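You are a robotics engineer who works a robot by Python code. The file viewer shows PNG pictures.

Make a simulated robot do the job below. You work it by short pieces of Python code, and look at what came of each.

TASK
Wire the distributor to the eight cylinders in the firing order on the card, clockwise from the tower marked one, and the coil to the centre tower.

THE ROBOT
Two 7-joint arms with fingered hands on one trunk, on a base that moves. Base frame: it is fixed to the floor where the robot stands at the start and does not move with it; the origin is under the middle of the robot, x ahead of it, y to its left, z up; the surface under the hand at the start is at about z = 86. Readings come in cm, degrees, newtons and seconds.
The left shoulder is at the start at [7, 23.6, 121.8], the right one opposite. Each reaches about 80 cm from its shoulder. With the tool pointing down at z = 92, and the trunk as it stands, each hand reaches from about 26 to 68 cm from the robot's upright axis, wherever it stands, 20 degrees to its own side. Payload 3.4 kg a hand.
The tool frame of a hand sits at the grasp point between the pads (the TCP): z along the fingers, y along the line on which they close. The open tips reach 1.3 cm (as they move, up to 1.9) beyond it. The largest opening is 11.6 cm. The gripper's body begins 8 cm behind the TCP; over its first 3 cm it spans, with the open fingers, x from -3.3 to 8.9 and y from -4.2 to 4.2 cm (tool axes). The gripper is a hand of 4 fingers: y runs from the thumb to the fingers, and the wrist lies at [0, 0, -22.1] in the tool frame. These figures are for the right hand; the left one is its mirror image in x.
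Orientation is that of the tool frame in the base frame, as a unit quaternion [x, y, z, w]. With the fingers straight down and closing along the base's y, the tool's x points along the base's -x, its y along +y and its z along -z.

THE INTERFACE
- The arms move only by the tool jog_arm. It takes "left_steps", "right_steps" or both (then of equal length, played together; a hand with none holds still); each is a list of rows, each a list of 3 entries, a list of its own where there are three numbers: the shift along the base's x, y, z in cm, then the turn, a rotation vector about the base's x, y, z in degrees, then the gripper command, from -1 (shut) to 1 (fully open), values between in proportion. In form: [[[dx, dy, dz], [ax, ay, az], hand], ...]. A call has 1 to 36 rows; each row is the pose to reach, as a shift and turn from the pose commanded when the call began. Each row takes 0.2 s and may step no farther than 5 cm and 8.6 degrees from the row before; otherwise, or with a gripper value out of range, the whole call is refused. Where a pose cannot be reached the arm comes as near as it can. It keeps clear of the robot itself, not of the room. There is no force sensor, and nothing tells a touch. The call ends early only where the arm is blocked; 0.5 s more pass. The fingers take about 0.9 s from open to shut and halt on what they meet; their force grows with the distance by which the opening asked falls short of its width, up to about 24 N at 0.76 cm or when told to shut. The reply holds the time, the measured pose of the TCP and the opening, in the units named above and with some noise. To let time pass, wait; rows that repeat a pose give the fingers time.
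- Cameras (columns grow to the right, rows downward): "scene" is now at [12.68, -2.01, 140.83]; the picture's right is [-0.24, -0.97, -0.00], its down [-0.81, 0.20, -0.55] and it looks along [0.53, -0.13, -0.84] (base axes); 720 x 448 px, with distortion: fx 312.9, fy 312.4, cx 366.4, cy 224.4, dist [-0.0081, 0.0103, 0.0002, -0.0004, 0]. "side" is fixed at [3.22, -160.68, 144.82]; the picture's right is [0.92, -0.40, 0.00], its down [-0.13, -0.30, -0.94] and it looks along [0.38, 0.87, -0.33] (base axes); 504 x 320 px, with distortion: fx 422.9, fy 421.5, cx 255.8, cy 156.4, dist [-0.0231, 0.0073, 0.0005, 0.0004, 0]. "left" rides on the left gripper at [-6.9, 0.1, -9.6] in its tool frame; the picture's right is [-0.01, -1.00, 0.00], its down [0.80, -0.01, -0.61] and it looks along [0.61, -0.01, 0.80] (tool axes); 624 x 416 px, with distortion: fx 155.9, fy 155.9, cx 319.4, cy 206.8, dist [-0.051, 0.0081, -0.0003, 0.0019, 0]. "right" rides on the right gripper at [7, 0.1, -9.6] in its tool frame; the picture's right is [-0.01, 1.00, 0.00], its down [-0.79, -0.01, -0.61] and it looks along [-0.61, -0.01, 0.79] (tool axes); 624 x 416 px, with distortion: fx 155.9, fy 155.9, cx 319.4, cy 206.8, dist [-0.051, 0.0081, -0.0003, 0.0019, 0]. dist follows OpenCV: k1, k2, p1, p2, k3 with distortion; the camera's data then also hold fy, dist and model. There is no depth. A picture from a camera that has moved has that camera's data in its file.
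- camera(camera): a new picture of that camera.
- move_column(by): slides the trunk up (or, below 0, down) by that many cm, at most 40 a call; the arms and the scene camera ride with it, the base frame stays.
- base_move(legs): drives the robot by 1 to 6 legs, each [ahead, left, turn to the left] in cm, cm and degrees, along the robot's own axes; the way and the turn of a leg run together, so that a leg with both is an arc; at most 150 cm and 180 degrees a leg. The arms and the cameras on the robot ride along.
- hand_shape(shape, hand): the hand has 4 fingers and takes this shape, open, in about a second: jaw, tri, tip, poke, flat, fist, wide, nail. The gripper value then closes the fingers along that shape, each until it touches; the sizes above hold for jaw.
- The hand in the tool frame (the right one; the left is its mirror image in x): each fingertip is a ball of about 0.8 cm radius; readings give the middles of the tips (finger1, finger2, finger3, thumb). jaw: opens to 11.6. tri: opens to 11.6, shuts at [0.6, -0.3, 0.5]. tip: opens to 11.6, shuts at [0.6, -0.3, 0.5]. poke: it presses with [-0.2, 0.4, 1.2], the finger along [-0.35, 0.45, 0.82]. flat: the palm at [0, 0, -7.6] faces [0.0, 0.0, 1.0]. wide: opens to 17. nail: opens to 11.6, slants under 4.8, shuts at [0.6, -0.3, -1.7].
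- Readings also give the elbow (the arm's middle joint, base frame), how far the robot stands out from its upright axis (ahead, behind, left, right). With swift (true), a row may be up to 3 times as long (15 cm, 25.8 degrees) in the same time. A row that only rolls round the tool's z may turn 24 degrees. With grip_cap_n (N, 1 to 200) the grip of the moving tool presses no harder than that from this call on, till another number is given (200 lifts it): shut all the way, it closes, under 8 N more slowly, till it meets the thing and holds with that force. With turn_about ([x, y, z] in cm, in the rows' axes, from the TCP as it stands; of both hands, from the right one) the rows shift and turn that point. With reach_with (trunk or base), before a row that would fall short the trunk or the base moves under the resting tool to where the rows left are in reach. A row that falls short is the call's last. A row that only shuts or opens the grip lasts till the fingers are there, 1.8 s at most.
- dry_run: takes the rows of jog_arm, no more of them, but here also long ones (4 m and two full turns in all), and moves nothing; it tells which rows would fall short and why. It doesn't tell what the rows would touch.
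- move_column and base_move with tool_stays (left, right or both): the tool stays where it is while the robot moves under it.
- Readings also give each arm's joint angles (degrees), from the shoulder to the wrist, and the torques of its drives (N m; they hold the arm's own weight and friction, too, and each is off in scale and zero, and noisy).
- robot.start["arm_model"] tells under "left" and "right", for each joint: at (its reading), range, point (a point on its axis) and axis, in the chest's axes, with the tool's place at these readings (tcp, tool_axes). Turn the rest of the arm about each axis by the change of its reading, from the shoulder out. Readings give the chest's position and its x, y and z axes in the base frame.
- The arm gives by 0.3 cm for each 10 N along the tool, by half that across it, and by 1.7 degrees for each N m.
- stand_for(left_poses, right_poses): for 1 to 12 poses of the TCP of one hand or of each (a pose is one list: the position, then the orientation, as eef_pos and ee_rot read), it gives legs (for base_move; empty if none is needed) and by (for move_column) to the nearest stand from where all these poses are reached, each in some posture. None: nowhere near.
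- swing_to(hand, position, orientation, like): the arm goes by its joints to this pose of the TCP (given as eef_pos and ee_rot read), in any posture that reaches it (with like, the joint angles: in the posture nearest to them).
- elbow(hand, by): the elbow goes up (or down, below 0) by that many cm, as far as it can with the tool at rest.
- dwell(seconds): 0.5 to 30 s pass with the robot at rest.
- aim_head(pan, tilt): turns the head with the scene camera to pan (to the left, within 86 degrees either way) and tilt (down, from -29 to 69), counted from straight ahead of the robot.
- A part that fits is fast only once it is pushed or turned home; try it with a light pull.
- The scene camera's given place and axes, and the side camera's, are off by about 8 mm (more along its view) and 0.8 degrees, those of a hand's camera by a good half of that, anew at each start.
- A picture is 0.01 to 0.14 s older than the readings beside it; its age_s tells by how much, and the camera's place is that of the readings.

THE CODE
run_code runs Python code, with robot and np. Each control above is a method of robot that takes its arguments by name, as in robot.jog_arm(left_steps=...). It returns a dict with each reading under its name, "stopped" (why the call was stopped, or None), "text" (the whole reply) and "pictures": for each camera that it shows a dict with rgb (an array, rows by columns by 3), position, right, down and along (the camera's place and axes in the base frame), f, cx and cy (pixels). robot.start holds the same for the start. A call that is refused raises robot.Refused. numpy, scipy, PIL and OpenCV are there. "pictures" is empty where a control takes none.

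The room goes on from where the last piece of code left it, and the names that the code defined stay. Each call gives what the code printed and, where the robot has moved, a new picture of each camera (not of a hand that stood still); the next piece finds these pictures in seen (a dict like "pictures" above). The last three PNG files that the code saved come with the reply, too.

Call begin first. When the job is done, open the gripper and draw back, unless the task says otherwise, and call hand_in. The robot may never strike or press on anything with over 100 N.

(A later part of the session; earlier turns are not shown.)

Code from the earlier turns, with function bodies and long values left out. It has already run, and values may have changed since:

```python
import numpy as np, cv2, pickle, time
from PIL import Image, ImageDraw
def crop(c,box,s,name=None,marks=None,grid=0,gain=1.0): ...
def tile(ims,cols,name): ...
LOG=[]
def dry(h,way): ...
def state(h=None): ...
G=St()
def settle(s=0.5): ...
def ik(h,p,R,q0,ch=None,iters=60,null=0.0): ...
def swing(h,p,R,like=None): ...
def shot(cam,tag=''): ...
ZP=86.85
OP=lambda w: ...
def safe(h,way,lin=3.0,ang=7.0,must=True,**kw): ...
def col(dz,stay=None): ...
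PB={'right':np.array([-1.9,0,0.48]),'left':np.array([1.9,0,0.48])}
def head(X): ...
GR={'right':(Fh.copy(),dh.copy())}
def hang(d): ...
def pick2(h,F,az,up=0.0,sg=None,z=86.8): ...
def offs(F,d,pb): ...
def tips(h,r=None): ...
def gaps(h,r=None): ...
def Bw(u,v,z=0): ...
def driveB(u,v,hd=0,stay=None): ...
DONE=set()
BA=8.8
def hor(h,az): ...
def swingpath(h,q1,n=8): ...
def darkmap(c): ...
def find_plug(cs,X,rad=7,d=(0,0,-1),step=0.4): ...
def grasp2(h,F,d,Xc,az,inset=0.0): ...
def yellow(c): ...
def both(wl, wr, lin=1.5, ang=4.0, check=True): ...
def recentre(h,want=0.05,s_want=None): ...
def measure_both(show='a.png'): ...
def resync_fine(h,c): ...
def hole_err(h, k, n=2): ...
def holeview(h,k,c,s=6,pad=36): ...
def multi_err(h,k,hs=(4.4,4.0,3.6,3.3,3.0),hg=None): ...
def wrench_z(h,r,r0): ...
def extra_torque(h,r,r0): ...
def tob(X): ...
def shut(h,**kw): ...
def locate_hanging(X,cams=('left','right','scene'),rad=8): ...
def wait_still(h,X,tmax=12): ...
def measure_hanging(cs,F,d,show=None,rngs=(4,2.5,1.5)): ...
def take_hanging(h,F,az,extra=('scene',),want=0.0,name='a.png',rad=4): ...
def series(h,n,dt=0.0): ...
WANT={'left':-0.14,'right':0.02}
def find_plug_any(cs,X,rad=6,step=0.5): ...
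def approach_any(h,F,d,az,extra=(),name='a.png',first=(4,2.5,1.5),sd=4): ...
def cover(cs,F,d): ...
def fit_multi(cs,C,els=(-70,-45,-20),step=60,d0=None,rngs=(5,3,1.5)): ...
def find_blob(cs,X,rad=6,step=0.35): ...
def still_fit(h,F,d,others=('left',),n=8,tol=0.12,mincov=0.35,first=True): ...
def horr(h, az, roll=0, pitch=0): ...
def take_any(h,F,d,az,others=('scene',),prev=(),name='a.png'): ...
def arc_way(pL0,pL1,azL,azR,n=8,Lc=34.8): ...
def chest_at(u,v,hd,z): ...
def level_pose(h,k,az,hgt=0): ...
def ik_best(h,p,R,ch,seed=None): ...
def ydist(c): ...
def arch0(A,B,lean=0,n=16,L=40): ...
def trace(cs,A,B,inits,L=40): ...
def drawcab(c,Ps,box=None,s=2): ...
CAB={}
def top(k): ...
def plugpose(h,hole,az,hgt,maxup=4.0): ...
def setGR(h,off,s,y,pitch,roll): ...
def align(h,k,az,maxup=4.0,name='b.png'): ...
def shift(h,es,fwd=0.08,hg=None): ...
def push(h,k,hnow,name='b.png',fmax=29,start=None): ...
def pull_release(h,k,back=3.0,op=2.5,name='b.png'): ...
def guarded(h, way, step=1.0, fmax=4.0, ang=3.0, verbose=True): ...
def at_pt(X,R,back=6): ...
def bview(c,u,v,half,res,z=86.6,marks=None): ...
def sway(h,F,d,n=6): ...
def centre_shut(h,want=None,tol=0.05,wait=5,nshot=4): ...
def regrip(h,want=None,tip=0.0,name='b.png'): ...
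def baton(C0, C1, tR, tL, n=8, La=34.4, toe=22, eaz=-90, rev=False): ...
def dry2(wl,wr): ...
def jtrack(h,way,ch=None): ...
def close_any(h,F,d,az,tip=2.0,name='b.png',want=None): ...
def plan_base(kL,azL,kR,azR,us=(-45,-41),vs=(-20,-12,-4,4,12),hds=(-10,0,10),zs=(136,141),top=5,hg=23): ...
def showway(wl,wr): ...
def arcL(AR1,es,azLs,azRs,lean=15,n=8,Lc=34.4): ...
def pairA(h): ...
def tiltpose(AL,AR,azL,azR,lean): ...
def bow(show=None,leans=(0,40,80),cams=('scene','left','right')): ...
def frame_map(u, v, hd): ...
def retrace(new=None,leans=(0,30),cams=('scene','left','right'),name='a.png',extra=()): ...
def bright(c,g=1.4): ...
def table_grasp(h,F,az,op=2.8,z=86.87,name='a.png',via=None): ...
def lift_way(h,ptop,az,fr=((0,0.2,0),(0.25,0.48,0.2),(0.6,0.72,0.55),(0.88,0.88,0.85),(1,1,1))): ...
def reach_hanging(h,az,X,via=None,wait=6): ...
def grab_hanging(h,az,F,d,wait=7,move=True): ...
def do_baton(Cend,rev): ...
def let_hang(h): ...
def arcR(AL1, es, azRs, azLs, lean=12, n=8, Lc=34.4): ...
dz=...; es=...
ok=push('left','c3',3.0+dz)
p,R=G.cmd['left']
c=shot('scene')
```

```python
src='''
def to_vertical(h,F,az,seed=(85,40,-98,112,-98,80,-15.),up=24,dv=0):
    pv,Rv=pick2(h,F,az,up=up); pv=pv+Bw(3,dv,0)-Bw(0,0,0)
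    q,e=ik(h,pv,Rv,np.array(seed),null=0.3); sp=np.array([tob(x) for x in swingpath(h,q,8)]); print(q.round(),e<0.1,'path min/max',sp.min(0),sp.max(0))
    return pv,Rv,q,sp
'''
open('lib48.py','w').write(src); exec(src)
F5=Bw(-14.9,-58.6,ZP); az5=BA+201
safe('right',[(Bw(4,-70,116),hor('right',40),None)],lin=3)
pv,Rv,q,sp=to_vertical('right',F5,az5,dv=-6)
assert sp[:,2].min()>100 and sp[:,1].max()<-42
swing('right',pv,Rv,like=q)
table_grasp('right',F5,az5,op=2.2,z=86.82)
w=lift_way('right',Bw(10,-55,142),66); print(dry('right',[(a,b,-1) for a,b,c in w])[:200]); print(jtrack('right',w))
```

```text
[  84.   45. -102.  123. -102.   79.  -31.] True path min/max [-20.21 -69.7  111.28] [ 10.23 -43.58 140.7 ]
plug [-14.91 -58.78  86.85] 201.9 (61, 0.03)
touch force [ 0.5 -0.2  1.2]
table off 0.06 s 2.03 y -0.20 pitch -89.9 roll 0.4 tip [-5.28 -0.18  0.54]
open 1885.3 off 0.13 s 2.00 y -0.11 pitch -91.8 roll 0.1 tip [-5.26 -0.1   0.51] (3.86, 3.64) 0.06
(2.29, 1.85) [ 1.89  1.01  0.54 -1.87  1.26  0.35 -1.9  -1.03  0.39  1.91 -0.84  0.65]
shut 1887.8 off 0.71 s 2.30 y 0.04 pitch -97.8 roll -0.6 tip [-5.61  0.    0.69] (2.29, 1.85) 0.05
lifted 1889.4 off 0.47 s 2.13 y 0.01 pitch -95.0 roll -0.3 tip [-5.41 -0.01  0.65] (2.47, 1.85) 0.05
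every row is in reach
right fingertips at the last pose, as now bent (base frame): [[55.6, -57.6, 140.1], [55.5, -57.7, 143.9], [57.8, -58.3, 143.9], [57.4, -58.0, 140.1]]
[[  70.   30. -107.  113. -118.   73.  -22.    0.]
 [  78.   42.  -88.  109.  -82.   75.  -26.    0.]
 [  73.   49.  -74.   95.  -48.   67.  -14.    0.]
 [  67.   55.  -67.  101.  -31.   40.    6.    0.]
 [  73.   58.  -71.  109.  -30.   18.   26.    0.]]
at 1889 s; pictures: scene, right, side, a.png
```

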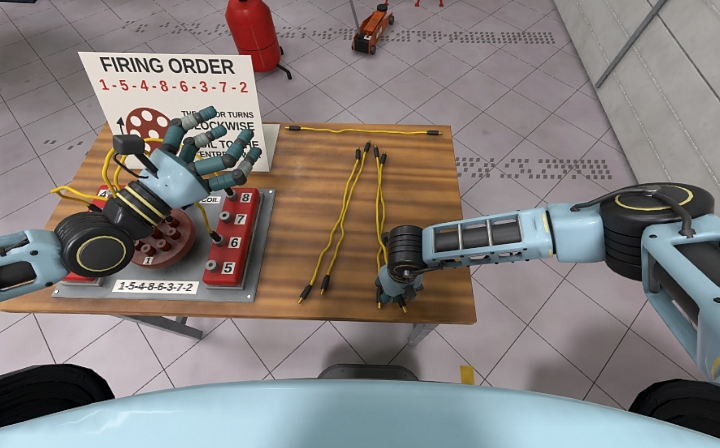

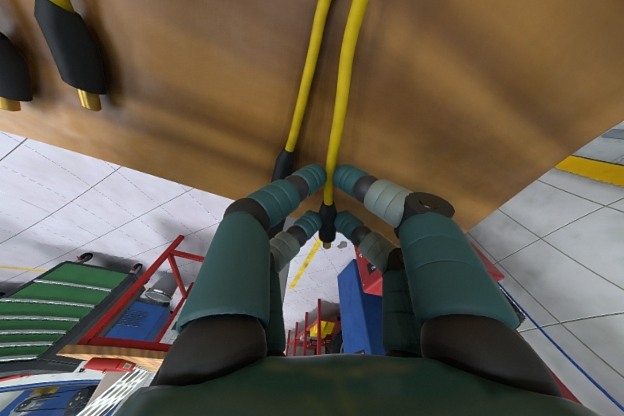

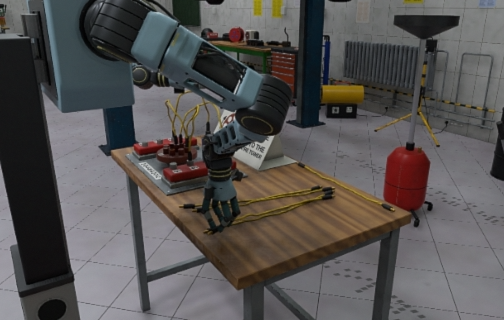

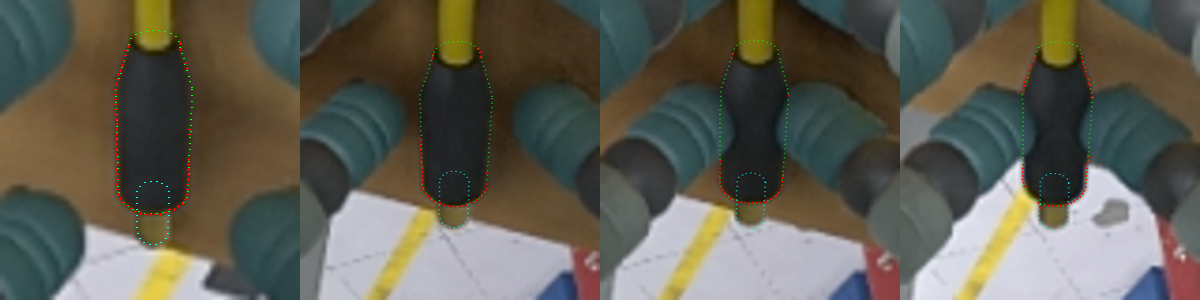

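```python
safe('right',w[:3],lin=0.9,ang=3.5); print(gaps('right')); im=Image.fromarray(shot('scene')['rgb']); im.save('b.png')
safe('right',w[3:],lin=0.8,ang=3.5); print(gaps('right')); head(Bw(10,-50,112)); state()
```

```text
(2.34, 1.87)
(1.15, 1.91)
left p [ 44.31 -34.93 125.13] dcmd [0.39 0.07 0.13] dang [-0.27 -0.1   0.25] open 5.94 jaw J [71.1, 93.2, -110.5, 132.8, 85.2, 31.0, 69.5] elb [2.08, -11.56, 140.99]
right p [ 56.48 -58.3  141.97] dcmd [ 0.01  0.1  -0.03] dang [ 0.01 -0.09  0.2 ] open 0.0 jaw J [72.5, 57.8, -69.6, 109.9, -32.9, 18.0, 29.1] elb [32.54, -104.12, 138.04]
t 1907.7 base [2.28, -63.06, 8.9] chest [2.62, -62.82, 142.08]
at 1908 s; pictures: scene, right, side, b.png
```

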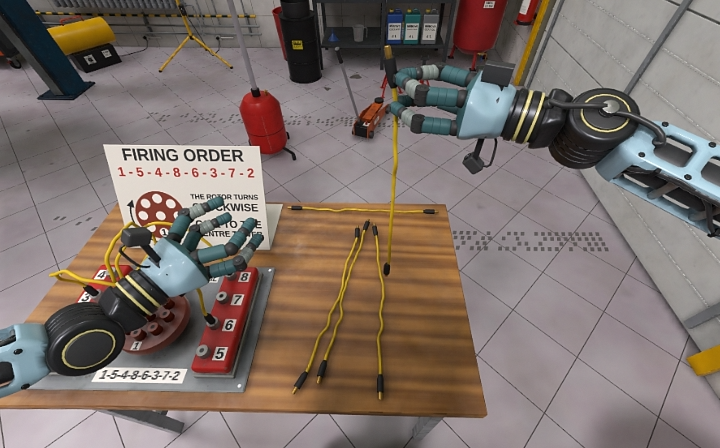

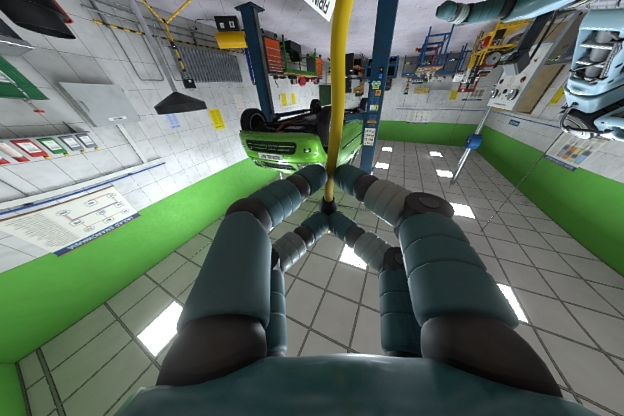

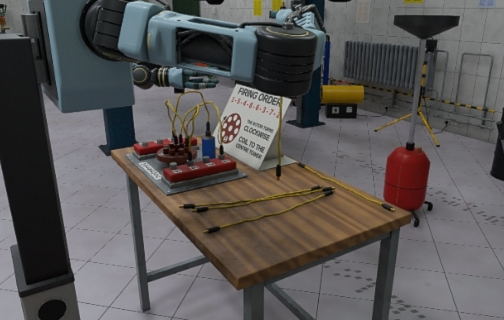

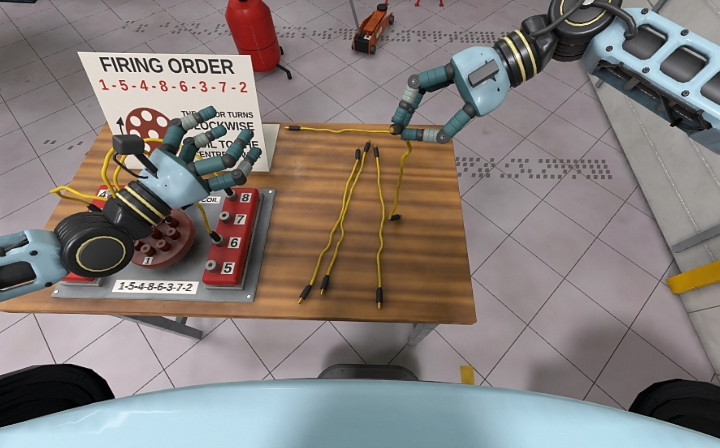

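```python
F,d=reach_hanging('left',-38,Bw(10,-55,98.8),via=[(Bw(4,-45,124),hor('left',-38),OP(8))]); print(tob(F))
grab_hanging('left',-38,F,d); state('left')
```

```text
multi [ 55.78 -58.92  99.06] [-35.9 -84.8] cover [0.86 0.78] y 0.40
[  9.24 -55.41  99.06]
  still 2 [ 55.73 -58.83  98.87] [-164.5  -89.5] cover [0.86 0.61]
  pred off -0.33 s 2.08 y -0.27 pitch 88.4 roll 0.0 tip [ 5.34 -0.27  0.24]
  open [-0.07  2.26 -0.21] spread 0.16 [88.3  0.2] ([75], 0.04)
  open [-0.07  2.06 -0.07] spread 0.19 [87.6  0.3] ([76], 0.03)
  open [-0.15  2.04  0.02] spread 0.09 [88.5  0.1] ([76], 0.04)
  open [-0.15  2.15 -0.02] spread 0.07 [88.  0.] ([77], 0.05)
(2.29, 1.81) [-1.86  0.98  0.6   1.92  1.08  0.34  1.85 -1.21  0.37 -1.84 -0.83  0.62]
shut 1970.4 off 0.57 s 2.27 y -0.14 pitch 94.3 roll -1.9 tip [ 5.55 -0.26  0.78] (2.29, 1.81) 0.09
left p [ 55.65 -58.67 102.87] dcmd [0.38 0.14 0.03] dang [-0.26 -0.4   0.12] open 0.0 jaw J [49.8, 20.1, -110.4, 73.0, 104.3, 48.9, 54.5] elb [24.05, -28.91, 124.41]
t 1970.4 base [2.28, -63.06, 8.9] chest [2.6, -63.14, 142.19]
at 1970 s; pictures: scene, left, side, a.png, b.png
```

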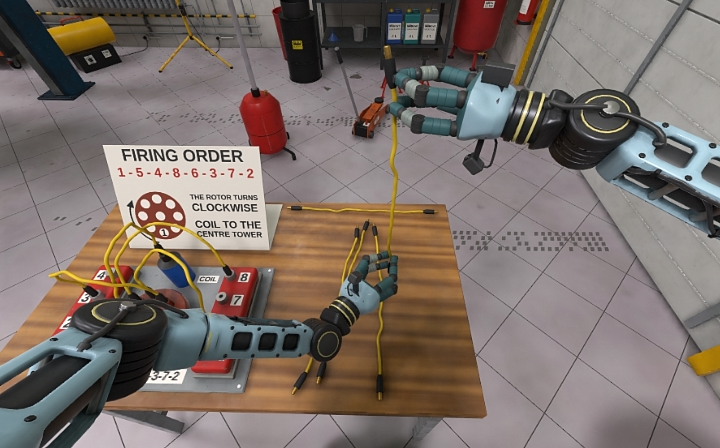

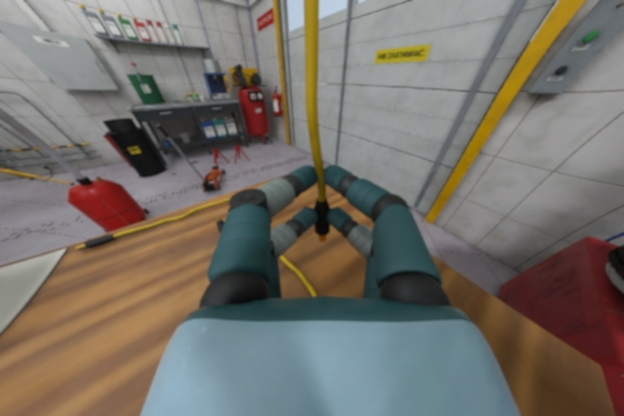

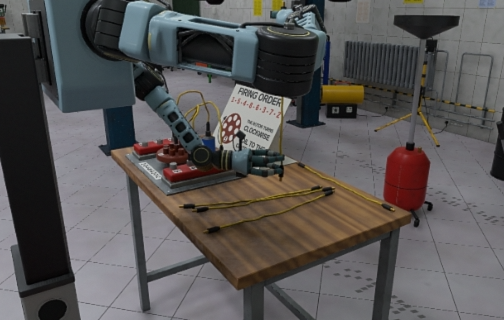

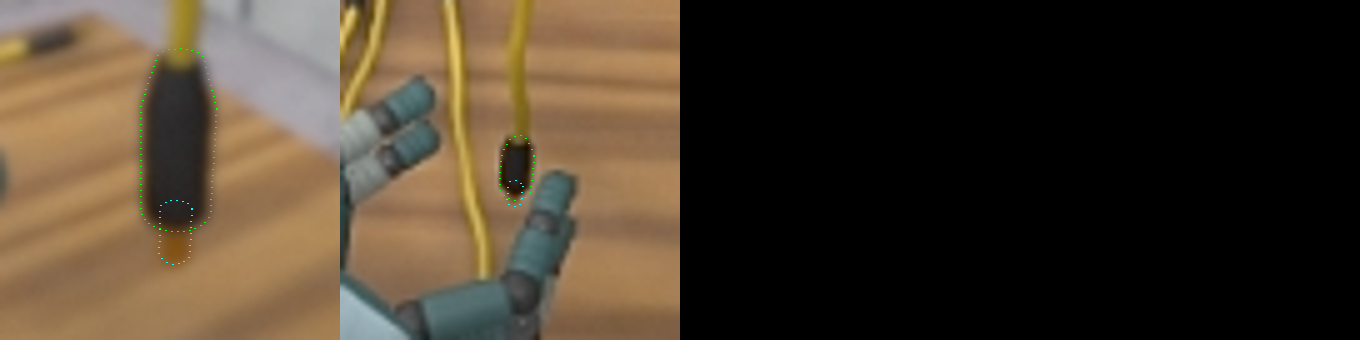

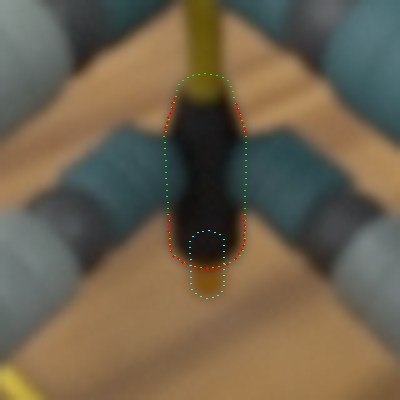

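```python
src='''
OKR={'left':(-0.2,0.17),'right':(-0.1,0.15)}
def good_grip(h,n=4):
    want=WANT[h]
    for i in range(n+1):
        o=offs(*GR[h],PB[h])[0]; g=gaps(h); pt=abs(hang(GR[h][1])[0])
        if OKR[h][0]<=o<=OKR[h][1] and g[0]>2.27 and g[1]>1.6 and pt<99: return True
        if i==n: raise RuntimeError('no good grip')
        want-=float(np.clip(0.2*o,-0.07,0.07)); print('regrip want %.2f'%want); regrip(h,want,tip=3 if pt>=99 else 0)
'''
open('lib49.py','w').write(src); exec(src)
good_grip('left'); print(gaps('right'))
```

```text
regrip want -0.16
  open [-0.14  2.16 -0.01] spread 0.26 [89.4  1.2] ([75], 0.03)
  open [-0.12  2.1  -0.07] spread 0.08 [88.7  1.3] ([78], 0.05)
(2.31, 1.55) [-1.88  1.1   0.51  1.97  1.16  0.42  1.96 -1.15  0.35 -1.89 -0.45  0.48]
shut 1992.7 off -0.10 s 2.28 y -0.07 pitch 96.1 roll -2.6 tip [ 5.49 -0.23 -0.01] (2.31, 1.55) 0.08
regrip want -0.14
  open [-0.16  2.09 -0.08] spread 0.14 [88.2  1.4] ([79], 0.04)
  open [-0.16  2.07  0.03] spread 0.16 [88.2  1.3] ([79], 0.05)
  open [-0.17  2.06 -0.  ] spread 0.21 [87.9  1.3] ([77], 0.04)
  open [-0.12  2.11 -0.01] spread 0.11 [88.8  1.3] ([78], 0.04)
(2.39, 1.66) [-1.92  1.21  0.49  1.93  1.17  0.36  1.88 -1.22  0.36 -1.9  -0.45  0.5 ]
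shut 2033.8 off 0.05 s 2.29 y -0.09 pitch 95.1 roll -3.4 tip [ 5.52 -0.31  0.2 ] (2.39, 1.66) 0.12
(1.16, 1.85)
at 2034 s; pictures: scene, side, b.png
```

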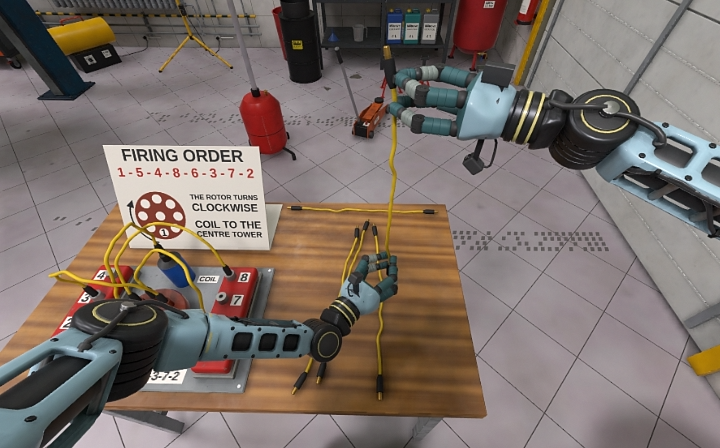

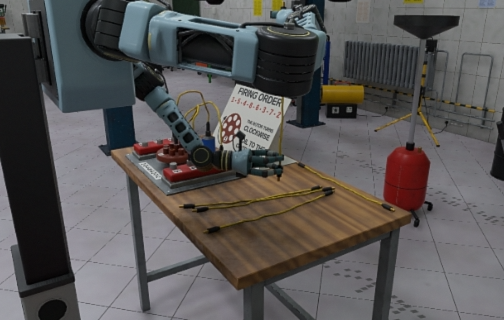

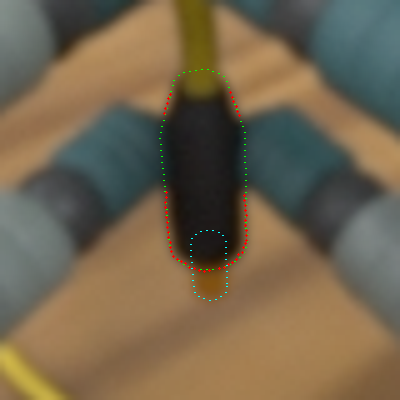

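```python
c=shot('left'); old=[x for x in LOG if x['cam']=='left' and 1776<x['rd'].get('time_s',0)<1783][-1]; old2=[x for x in LOG if x['cam']=='left' and 1476<x['rd'].get('time_s',0)<1477.5][-1]
tile([crop(x,(290,145,350,250),7,gain=1.5) for x in(c,old,old2)],3,'a.png'); print(gaps('left'),tips('left'))
```

```text
(2.39, 1.66) [[-1.92  1.21  0.49]
 [ 1.93  1.17  0.36]
 [ 1.88 -1.22  0.36]
 [-1.9  -0.45  0.5 ]]
at 2034 s; pictures: a.png
```

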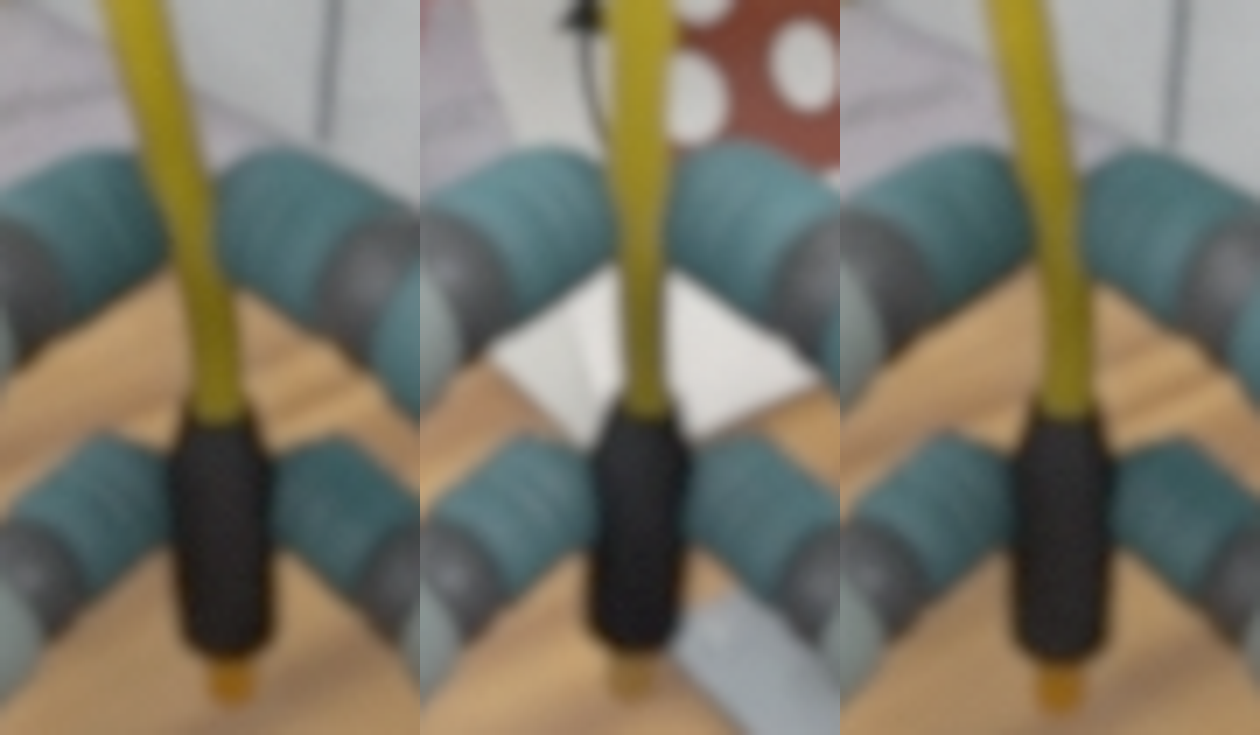

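```python
import inspect
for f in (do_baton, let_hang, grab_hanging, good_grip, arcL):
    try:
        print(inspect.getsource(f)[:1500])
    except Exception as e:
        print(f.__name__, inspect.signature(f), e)
print(state())
```

```text
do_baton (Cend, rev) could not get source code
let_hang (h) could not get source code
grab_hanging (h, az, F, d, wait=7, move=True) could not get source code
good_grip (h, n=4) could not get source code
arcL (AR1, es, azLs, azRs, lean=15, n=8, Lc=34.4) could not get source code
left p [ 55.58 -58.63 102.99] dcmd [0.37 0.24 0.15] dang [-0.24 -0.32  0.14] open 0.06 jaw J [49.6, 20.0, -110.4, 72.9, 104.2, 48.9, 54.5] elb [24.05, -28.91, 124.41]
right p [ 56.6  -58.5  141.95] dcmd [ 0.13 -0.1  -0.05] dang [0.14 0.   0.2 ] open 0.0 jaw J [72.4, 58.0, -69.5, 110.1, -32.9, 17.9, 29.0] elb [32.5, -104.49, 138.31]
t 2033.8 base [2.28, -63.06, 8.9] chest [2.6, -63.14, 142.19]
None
at 2034 s; pictures: none, as the robot has not moved
```

View /

```text
2.4G	/
644K	/bin
4.0K	/bin/[
4.0K	/bin/arch
4.0K	/bin/awk
4.0K	/bin/b2sum
4.0K	/bin/base32
4.0K	/bin/base64
4.0K	/bin/basename
4.0K	/bin/basenc
4.0K	/bin/bash
4.0K	/bin/bashbug
4.0K	/bin/cat
4.0K	/bin/chcon
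4.0K	/bin/chgrp
4.0K	/bin/chmod
4.0K	/bin/chown
4.0K	/bin/chroot
4.0K	/bin/cksum
4.0K	/bin/cmp
4.0K	/bin/comm
4.0K	/bin/convert
4.0K	/bin/coreutils
4.0K	/bin/cp
4.0K	/bin/csplit
4.0K	/bin/cut
4.0K	/bin/date
4.0K	/bin/dd
4.0K	/bin/df
4.0K	/bin/diff
4.0K	/bin/diff3
4.0K	/bin/dir
4.0K	/bin/dircolors
4.0K	/bin/dirname
4.0K	/bin/du
4.0K	/bin/echo
4.0K	/bin/egrep
4.0K	/bin/env
4.0K	/bin/expand
4.0K	/bin/expr
4.0K	/bin/factor
4.0K	/bin/false
4.0K	/bin/fgrep
4.0K	/bin/find
4.0K	/bin/fmt
4.0K	/bin/fold
4.0K	/bin/free
4.0K	/bin/gawk
4.0K	/bin/grep
4.0K	/bin/groups
4.0K	/bin/gunzip
4.0K	/bin/gzexe
4.0K	/bin/gzip
4.0K	/bin/head
4.0K	/bin/hostid
4.0K	/bin/hugetop
4.0K	/bin/id
4.0K	/bin/install
4.0K	/bin/join
4.0K	/bin/kill
4.0K	/bin/less
4.0K	/bin/lesskey
4.0K	/bin/link
4.0K	/bin/ln
4.0K	/bin/logname
4.0K	/bin/ls
4.0K	/bin/md5sum
4.0K	/bin/mkdir
4.0K	/bin/mkfifo
4.0K	/bin/mknod
4.0K	/bin/mktemp
4.0K	/bin/mv
4.0K	/bin/nice
4.0K	/bin/nl
4.0K	/bin/nohup
4.0K	/bin/nproc
4.0K	/bin/numfmt
4.0K	/bin/od
4.0K	/bin/paste
4.0K	/bin/pathchk
4.0K	/bin/pgrep
4.0K	/bin/pidof
4.0K	/bin/pidwait
4.0K	/bin/pinky
4.0K	/bin/pkill
4.0K	/bin/pmap
4.0K	/bin/pr
4.0K	/bin/printenv
4.0K	/bin/printf
4.0K	/bin/ps
4.0K	/bin/ptx
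4.0K	/bin/pwd
4.0K	/bin/pwdx
4.0K	/bin/python
4.0K	/bin/python3
4.0K	/bin/readlink
4.0K	/bin/realpath
4.0K	/bin/rm
4.0K	/bin/rmdir
4.0K	/bin/runcon
4.0K	/bin/sdiff
4.0K	/bin/sed
4.0K	/bin/seq
4.0K	/bin/sh
4.0K	/bin/sha1sum
4.0K	/bin/sha224sum
4.0K	/bin/sha256sum
4.0K	/bin/sha384sum
4.0K	/bin/sha512sum
4.0K	/bin/shred
4.0K	/bin/shuf
4.0K	/bin/slabtop
4.0K	/bin/sleep
4.0K	/bin/sort
4.0K	/bin/split
4.0K	/bin/stat
4.0K	/bin/stdbuf
4.0K	/bin/stty
4.0K	/bin/sum
4.0K	/bin/sync
4.0K	/bin/sysctl
4.0K	/bin/tac
4.0K	/bin/tail
4.0K	/bin/tar
4.0K	/bin/tee
4.0K	/bin/test
4.0K	/bin/timeout
4.0K	/bin/tload
4.0K	/bin/top
4.0K	/bin/touch
4.0K	/bin/tr
4.0K	/bin/true
4.0K	/bin/truncate
4.0K	/bin/tsort
4.0K	/bin/tty
4.0K	/bin/uname
4.0K	/bin/uncompress
4.0K	/bin/unexpand
4.0K	/bin/uniq
4.0K	/bin/unlink
4.0K	/bin/uptime
4.0K	/bin/users
4.0K	/bin/vdir
4.0K	/bin/vmstat
4.0K	/bin/w
4.0K	/bin/watch
4.0K	/bin/wc
4.0K	/bin/which
4.0K	/bin/who
4.0K	/bin/whoami
4.0K	/bin/xargs
4.0K	/bin/yes
4.0K	/bin/zcat
4.0K	/bin/zcmp
4.0K	/bin/zdiff
4.0K	/bin/zegrep
4.0K	/bin/zfgrep
4.0K	/bin/zforce
4.0K	/bin/zgrep
4.0K	/bin/zless
4.0K	/bin/zmore
4.0K	/bin/znew
4.0K	/container_info.json
0	/dev
0	/dev/btrfs-control
0	/dev/console
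0	/dev/cpu_dma_latency
0	/dev/fd
0	/dev/full
0	/dev/fuse
0	/dev/hwrng
0	/dev/kmsg
0	/dev/kvm
0	/dev/loop-control
0	/dev/loop0
0	/dev/loop1
0	/dev/loop2
0	/dev/loop3
0	/dev/loop4
0	/dev/loop5
0	/dev/loop6
0	/dev/loop7
0	/dev/net
0	/dev/null
0	/dev/ptmx
0	/dev/pts
0	/dev/random
0	/dev/shm
0	/dev/stderr
0	/dev/stdin
0	/dev/stdout
0	/dev/tty
0	/dev/tty0
0	/dev/tty1
0	/dev/tty10
0	/dev/tty11
0	/dev/tty12
0	/dev/tty13
0	/dev/tty14
0	/dev/tty15
0	/dev/tty16
0	/dev/tty17
0	/dev/tty18
0	/dev/tty19
0	/dev/tty2
0	/dev/tty20
0	/dev/tty21
0	/dev/tty22
0	/dev/tty23
0	/dev/tty24
0	/dev/tty25
0	/dev/tty26
0	/dev/tty27
0	/dev/tty28
0	/dev/tty29
0	/dev/tty3
0	/dev/tty30
0	/dev/tty31
0	/dev/tty32
0	/dev/tty33
0	/dev/tty34
0	/dev/tty35
0	/dev/tty36
0	/dev/tty37
0	/dev/tty38
0	/dev/tty39
0	/dev/tty4
0	/dev/tty40
0	/dev/tty41
0	/dev/tty42
0	/dev/tty43
0	/dev/tty44
0	/dev/tty45
0	/dev/tty46
0	/dev/tty47
0	/dev/tty48
0	/dev/tty49
0	/dev/tty5
0	/dev/tty50
0	/dev/tty51
0	/dev/tty52
0	/dev/tty53
0	/dev/tty54
0	/dev/tty55
0	/dev/tty56
0	/dev/tty57
0	/dev/tty58
0	/dev/tty59
0	/dev/tty6
0	/dev/tty60
0	/dev/tty61
0	/dev/tty62
0	/dev/tty63
0	/dev/tty7
0	/dev/tty8
0	/dev/tty9
0	/dev/ttyS0
0	/dev/urandom
0	/dev/userfaultfd
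0	/dev/vcs
0	/dev/vcs1
0	/dev/vcsa
0	/dev/vcsa1
0	/dev/vcsu
0	/dev/vcsu1
0	/dev/vda
0	/dev/vdb
0	/dev/vga_arbiter
0	/dev/vsock
0	/dev/zero
0	/dev/zram0
524K	/etc
4.0K	/etc/group
4.0K	/etc/hostname
4.0K	/etc/hosts
4.0K	/etc/ld-nix.so.preload
4.0K	/etc/ld.so.preload
4.0K	/etc/nsswitch.conf
4.0K	/etc/passwd
4.0K	/etc/profile.d
4.0K	/etc/protocols
4.0K	/etc/resolv.conf
4.0K	/etc/services
476K	/etc/ssl
12K	/home
4.0K	/home/agent
4.0K	/home/setup
4.0K	/include
44K	/include/gawkapi.h
32K	/lib
4.0K	/lib/bash
4.0K	/lib/gawk
4.0K	/lib/libguard.so
4.0K	/lib/libproc2.la
4.0K	/lib/libproc2.so
4.0K	/lib/libproc2.so.1
4.0K	/lib/libproc2.so.1.0.2
8.0K	/lib64
4.0K	/lib64/ld-linux-x86-64.so.2
28K	/libexec
4.0K	/libexec/awk
4.0K	/libexec/coreutils
4.0K	/libexec/frcode
4.0K	/libexec/less-osc8-open
4.0K	/libexec/lessecho
4.0K	/libexec/rmt
12K	/lost+found
337M	/mnt
337M	/mnt/sandboxing
1.2G	/nix
4.0K	/old_root
136M	/opt
0	/proc
4.0K	/root
4.0K	/sbin
36K	/sbin/free
40K	/sbin/hugetop
32K	/sbin/kill
56K	/sbin/pgrep
28K	/sbin/pidof
56K	/sbin/pidwait
56K	/sbin/pkill
44K	/sbin/pmap
180K	/sbin/ps
24K	/sbin/pwdx
36K	/sbin/slabtop
36K	/sbin/sysctl
28K	/sbin/tload
172K	/sbin/top
24K	/sbin/uptime
48K	/sbin/vmstat
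40K	/sbin/w
56K	/sbin/watch
1.8M	/share
4.0K	/share/awk
1.5M	/share/locale
308K	/share/man
0	/sys
0	/sys/block
0	/sys/bus
0	/sys/class
0	/sys/dev
0	/sys/devices
0	/sys/firmware
0	/sys/fs
0	/sys/kernel
0	/sys/module
0	/sys/power
4.0K	/tmp
24K	/usr
4.0K	/usr/bin
16K	/usr/local
8.0K	/var
4.0K	/var/tmp
736M	/workdir
4.0K	/workdir/pics
736M	/workdir/runs
```

```python
import os,re,glob
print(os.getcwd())
def src(name):
    out=None
    fs=sorted(glob.glob('lib*.py'),key=lambda s:int(re.findall(r'\d+',s)[0]) if re.findall(r'\d+',s) else 0)
    for f in fs:
        t=open(f).read()
        for m in re.finditer(r'^def '+name+r'\(.*?(?=^\S|\Z)',t,flags=re.S|re.M):
            # need multi-line: find until next top-level
            s=m.start()
            lines=t[s:].split('\n')
            o=[lines[0]]
            for l in lines[1:]:
                if l and not l[0].isspace(): break
                o.append(l)
            out=(f,'\n'.join(o))
    return out
for n in ('do_baton','let_hang','grab_hanging','good_grip','regrip','close_any'):
    r=src(n); print('#',r[0] if r else None); print(r[1] if r else n)
```

```text
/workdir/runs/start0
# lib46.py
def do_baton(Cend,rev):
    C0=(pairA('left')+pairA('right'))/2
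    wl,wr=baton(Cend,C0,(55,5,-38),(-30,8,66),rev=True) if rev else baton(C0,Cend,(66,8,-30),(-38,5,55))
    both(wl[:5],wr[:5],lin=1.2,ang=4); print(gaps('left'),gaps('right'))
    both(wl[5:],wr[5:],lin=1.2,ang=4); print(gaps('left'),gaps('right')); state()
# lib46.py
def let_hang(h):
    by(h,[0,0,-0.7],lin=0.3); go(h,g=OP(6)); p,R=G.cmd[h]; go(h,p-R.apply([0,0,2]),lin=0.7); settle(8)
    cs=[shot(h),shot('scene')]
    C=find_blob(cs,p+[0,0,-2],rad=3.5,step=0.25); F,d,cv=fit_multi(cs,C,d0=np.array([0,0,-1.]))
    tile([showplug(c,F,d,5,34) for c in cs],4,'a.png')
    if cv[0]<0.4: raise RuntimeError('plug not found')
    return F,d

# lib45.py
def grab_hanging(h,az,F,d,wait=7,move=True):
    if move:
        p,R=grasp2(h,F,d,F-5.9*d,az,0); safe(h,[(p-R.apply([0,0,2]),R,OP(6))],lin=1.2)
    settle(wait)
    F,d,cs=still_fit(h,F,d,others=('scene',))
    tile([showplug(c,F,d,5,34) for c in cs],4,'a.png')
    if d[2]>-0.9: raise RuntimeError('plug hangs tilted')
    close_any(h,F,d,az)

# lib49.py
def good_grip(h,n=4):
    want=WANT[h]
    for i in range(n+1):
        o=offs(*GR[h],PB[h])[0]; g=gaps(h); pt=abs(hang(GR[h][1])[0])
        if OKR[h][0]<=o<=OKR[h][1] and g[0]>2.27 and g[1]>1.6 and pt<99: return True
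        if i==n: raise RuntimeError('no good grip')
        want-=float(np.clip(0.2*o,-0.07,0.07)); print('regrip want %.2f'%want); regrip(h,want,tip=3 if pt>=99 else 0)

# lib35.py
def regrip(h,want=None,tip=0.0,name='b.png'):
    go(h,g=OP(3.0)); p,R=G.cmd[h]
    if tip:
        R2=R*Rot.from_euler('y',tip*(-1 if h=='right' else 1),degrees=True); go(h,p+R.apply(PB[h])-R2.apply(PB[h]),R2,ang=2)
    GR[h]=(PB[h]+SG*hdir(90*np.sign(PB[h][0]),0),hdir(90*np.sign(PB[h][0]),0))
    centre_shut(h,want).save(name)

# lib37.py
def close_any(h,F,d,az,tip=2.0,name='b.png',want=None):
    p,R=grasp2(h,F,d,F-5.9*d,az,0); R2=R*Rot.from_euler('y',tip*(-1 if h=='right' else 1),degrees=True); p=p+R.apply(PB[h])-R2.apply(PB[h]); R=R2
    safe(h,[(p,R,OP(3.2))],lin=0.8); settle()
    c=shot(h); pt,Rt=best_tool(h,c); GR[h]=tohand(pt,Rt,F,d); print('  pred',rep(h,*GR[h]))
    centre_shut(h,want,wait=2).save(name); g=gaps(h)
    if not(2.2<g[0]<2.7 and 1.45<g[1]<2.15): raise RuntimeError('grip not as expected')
at 2034 s; pictures: none, as the robot has not moved
```

```python
do_baton(Bw(10,-52,121.5),False)
head(Bw(10,-50,112))
```

```text
(2.39, 1.66) (1.21, 1.96)
(2.39, 1.66) (1.18, 1.87)
left p [ 55.87 -55.   140.61] dcmd [0.19 0.09 0.01] dang [-0.11  0.57 -0.11] open 0.06 jaw J [111.4, 50.0, -115.6, 117.6, 129.0, 15.9, -119.6] elb [20.83, -16.85, 147.83]
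right p [ 55.58 -55.79 102.35] dcmd [-0.06 -0.06 -0.05] dang [-0.38 -0.13 -0.06] open 0.0 jaw J [4.6, 12.8, -40.4, 75.2, 31.7, 20.1, 72.5] elb [18.0, -88.68, 114.85]
t 2047.5 base [2.28, -63.06, 8.9] chest [2.6, -63.0, 141.84]
at 2049 s; pictures: scene, right, left, side
```

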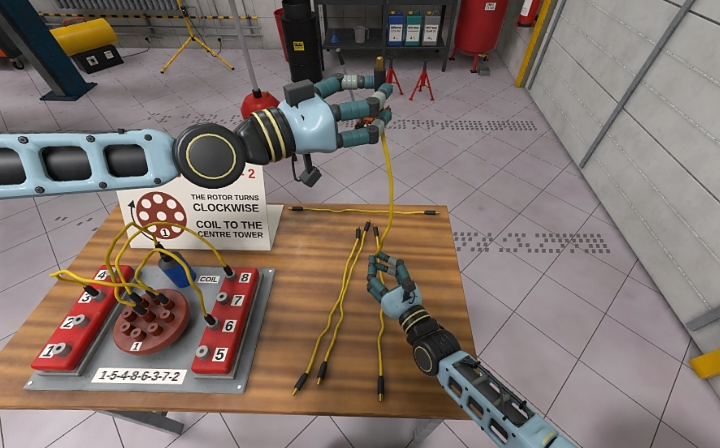

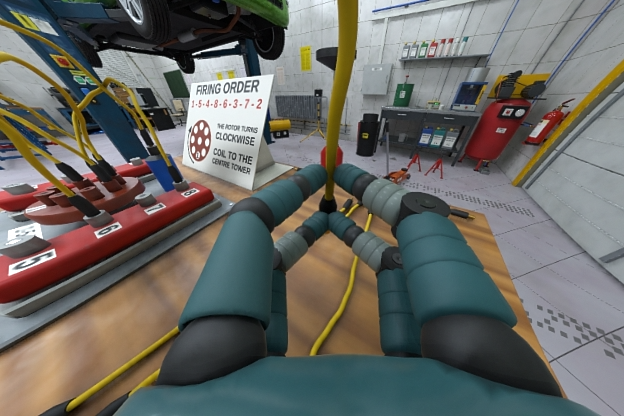

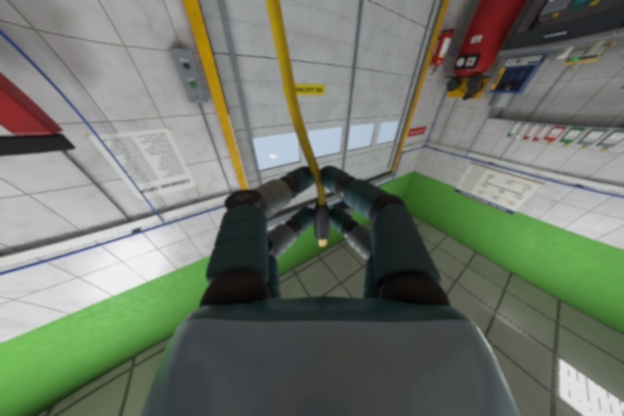

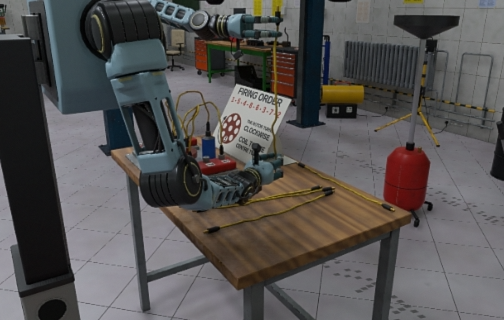

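```python
F,d=let_hang('right')
print(F,d)
r=robot.elbow(hand='right',by=8); print(r['stopped'])
state()
```

```text
multi [ 54.33 -57.45  97.77] [-135.9  -84.6] cover [0.74 0.15] y 0.53
[ 54.33 -57.45  97.77] [-0.07 -0.07 -1.  ]
None
left p [ 55.86 -54.98 140.62] dcmd [0.18 0.11 0.02] dang [-0.02  0.36 -0.26] open 0.06 jaw J [111.4, 50.1, -115.6, 117.6, 129.0, 15.9, -119.6] elb [20.83, -16.85, 147.83]
right p [ 53.98 -57.01 101.69] dcmd [-0.1  -0.02 -0.01] dang [-0.31 -0.11 -0.14] open 5.96 jaw J [1.9, 14.9, -40.5, 77.3, 31.7, 21.6, 72.6] elb [16.77, -90.17, 115.05]
t 2060.3 base [2.28, -63.06, 8.9] chest [2.59, -63.0, 141.84]
at 2063 s; pictures: scene, right, left, side, a.png
```

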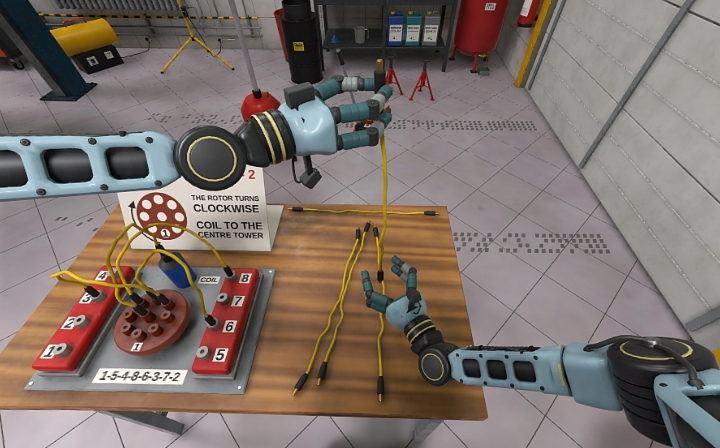

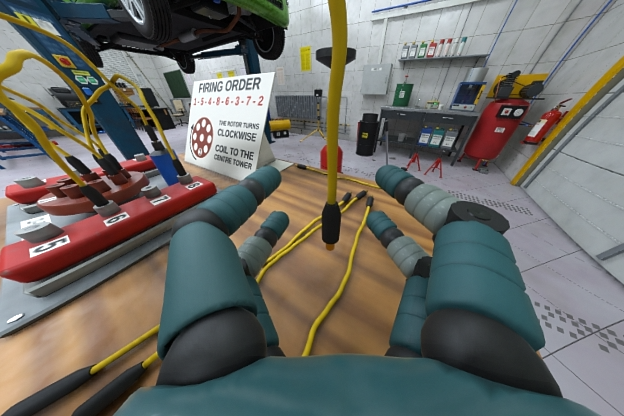

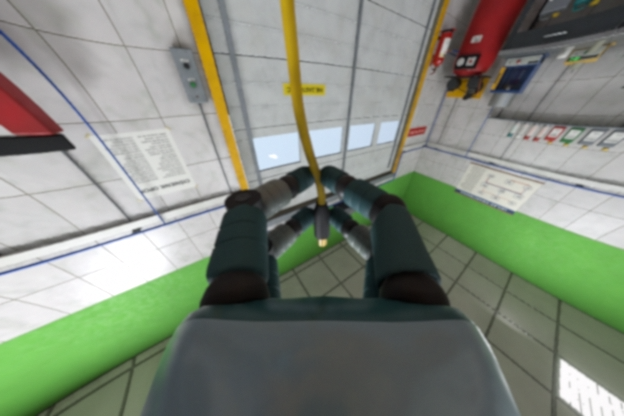

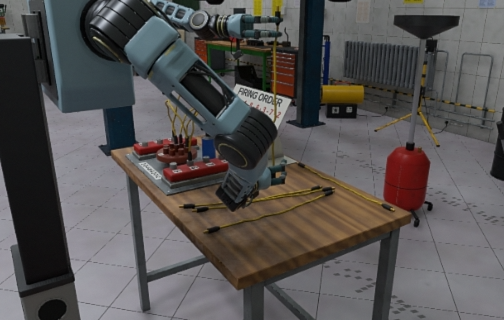

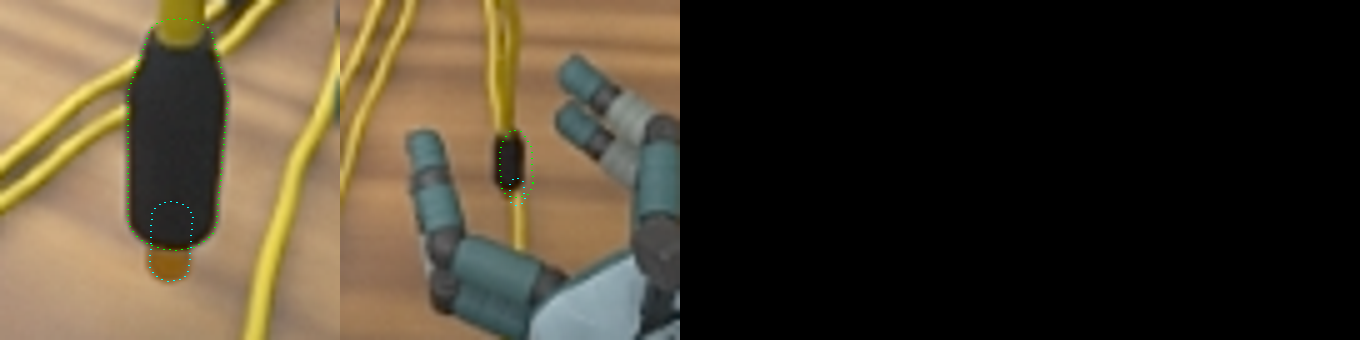

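```python
grab_hanging('right',30,F,d,wait=4)
print(good_grip('right'), gaps('right'), gaps('left'))
state()
```

```text
still 3 [ 54.97 -56.84  97.87] [-120.9  -88. ] cover [0.67 0.64]
  pred off -0.11 s 2.22 y -0.05 pitch -88.1 roll -0.1 tip [-5.47 -0.06  0.49]
  open [-0.15  2.31 -0.08] spread 0.16 [-90.9  -0.5] ([78], 0.06)
  open [-0.02  2.07 -0.03] spread 0.03 [-89.7  -0.4] ([77], 0.06)
  open [0.05 2.09 0.04] spread 0.03 [-89.5  -0.5] ([77], 0.06)
(2.49, 1.86) [ 1.9   0.99  0.58 -1.87  1.3   0.53 -1.88 -1.19  0.52  1.75 -0.87  0.57]
shut 2091.2 off 0.18 s 2.21 y 0.07 pitch -96.2 roll -0.3 tip [-5.46  0.05  0.28] (2.49, 1.86) 0.07
regrip want 0.03
  open [-0.04  2.06  0.01] spread 0.16 [-89.1  -0.5] ([77], 0.05)
  open [0.14 2.11 0.02] spread 0.02 [-89.5  -0.5] ([75], 0.04)
  open [ 0.04  2.15 -0.02] spread 0.01 [-89.8  -0.4] ([78], 0.06)
(2.29, 1.86) [ 1.95  0.81  0.62 -1.9   1.28  0.43 -1.87 -1.01  0.36  1.83 -1.05  0.63]
shut 2114.9 off 0.36 s 2.18 y 0.14 pitch -89.8 roll 0.0 tip [-5.43  0.14  0.85] (2.29, 1.86) 0.07
regrip want -0.04
  open [ 0.03  2.15 -0.02] spread 0.02 [-89.8  -0.4] ([75], 0.07)
  open [ 0.02  2.09 -0.  ] spread 0.02 [-89.8  -0.5] ([75], 0.05)
  open [-0.11  2.11 -0.03] spread 0.01 [-90.   -0.4] ([77], 0.06)
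  open [-0.07  2.02  0.03] spread 0.02 [-89.3  -0.5] ([77], 0.07)
(2.37, 1.84) [ 1.79  0.93  0.48 -1.91  1.17  0.38 -1.84 -1.2   0.35  1.9  -0.91  0.53]
shut 2135.5 off -0.01 s 2.14 y 0.00 pitch -97.1 roll -1.5 tip [-5.37 -0.09  0.04] (2.37, 1.84) 0.07
True (2.37, 1.84) (2.39, 1.66)
left p [ 55.87 -54.99 140.61] dcmd [0.19 0.1  0.01] dang [-0.03  0.54 -0.19] open 0.06 jaw J [110.9, 50.1, -115.6, 117.7, 128.6, 16.2, -119.6] elb [21.14, -16.46, 148.11]
right p [ 54.38 -56.92 101.7 ] dcmd [-0.09  0.11 -0.04] dang [-0.06 -0.18 -0.18] open 0.35 jaw J [44.3, 28.3, -105.5, 79.9, 107.3, 52.2, 46.3] elb [31.66, -93.18, 123.63]
t 2135.5 base [2.28, -63.06, 8.9] chest [2.67, -62.87, 142.12]
at 2136 s; pictures: scene, right, side, a.png, b.png
```

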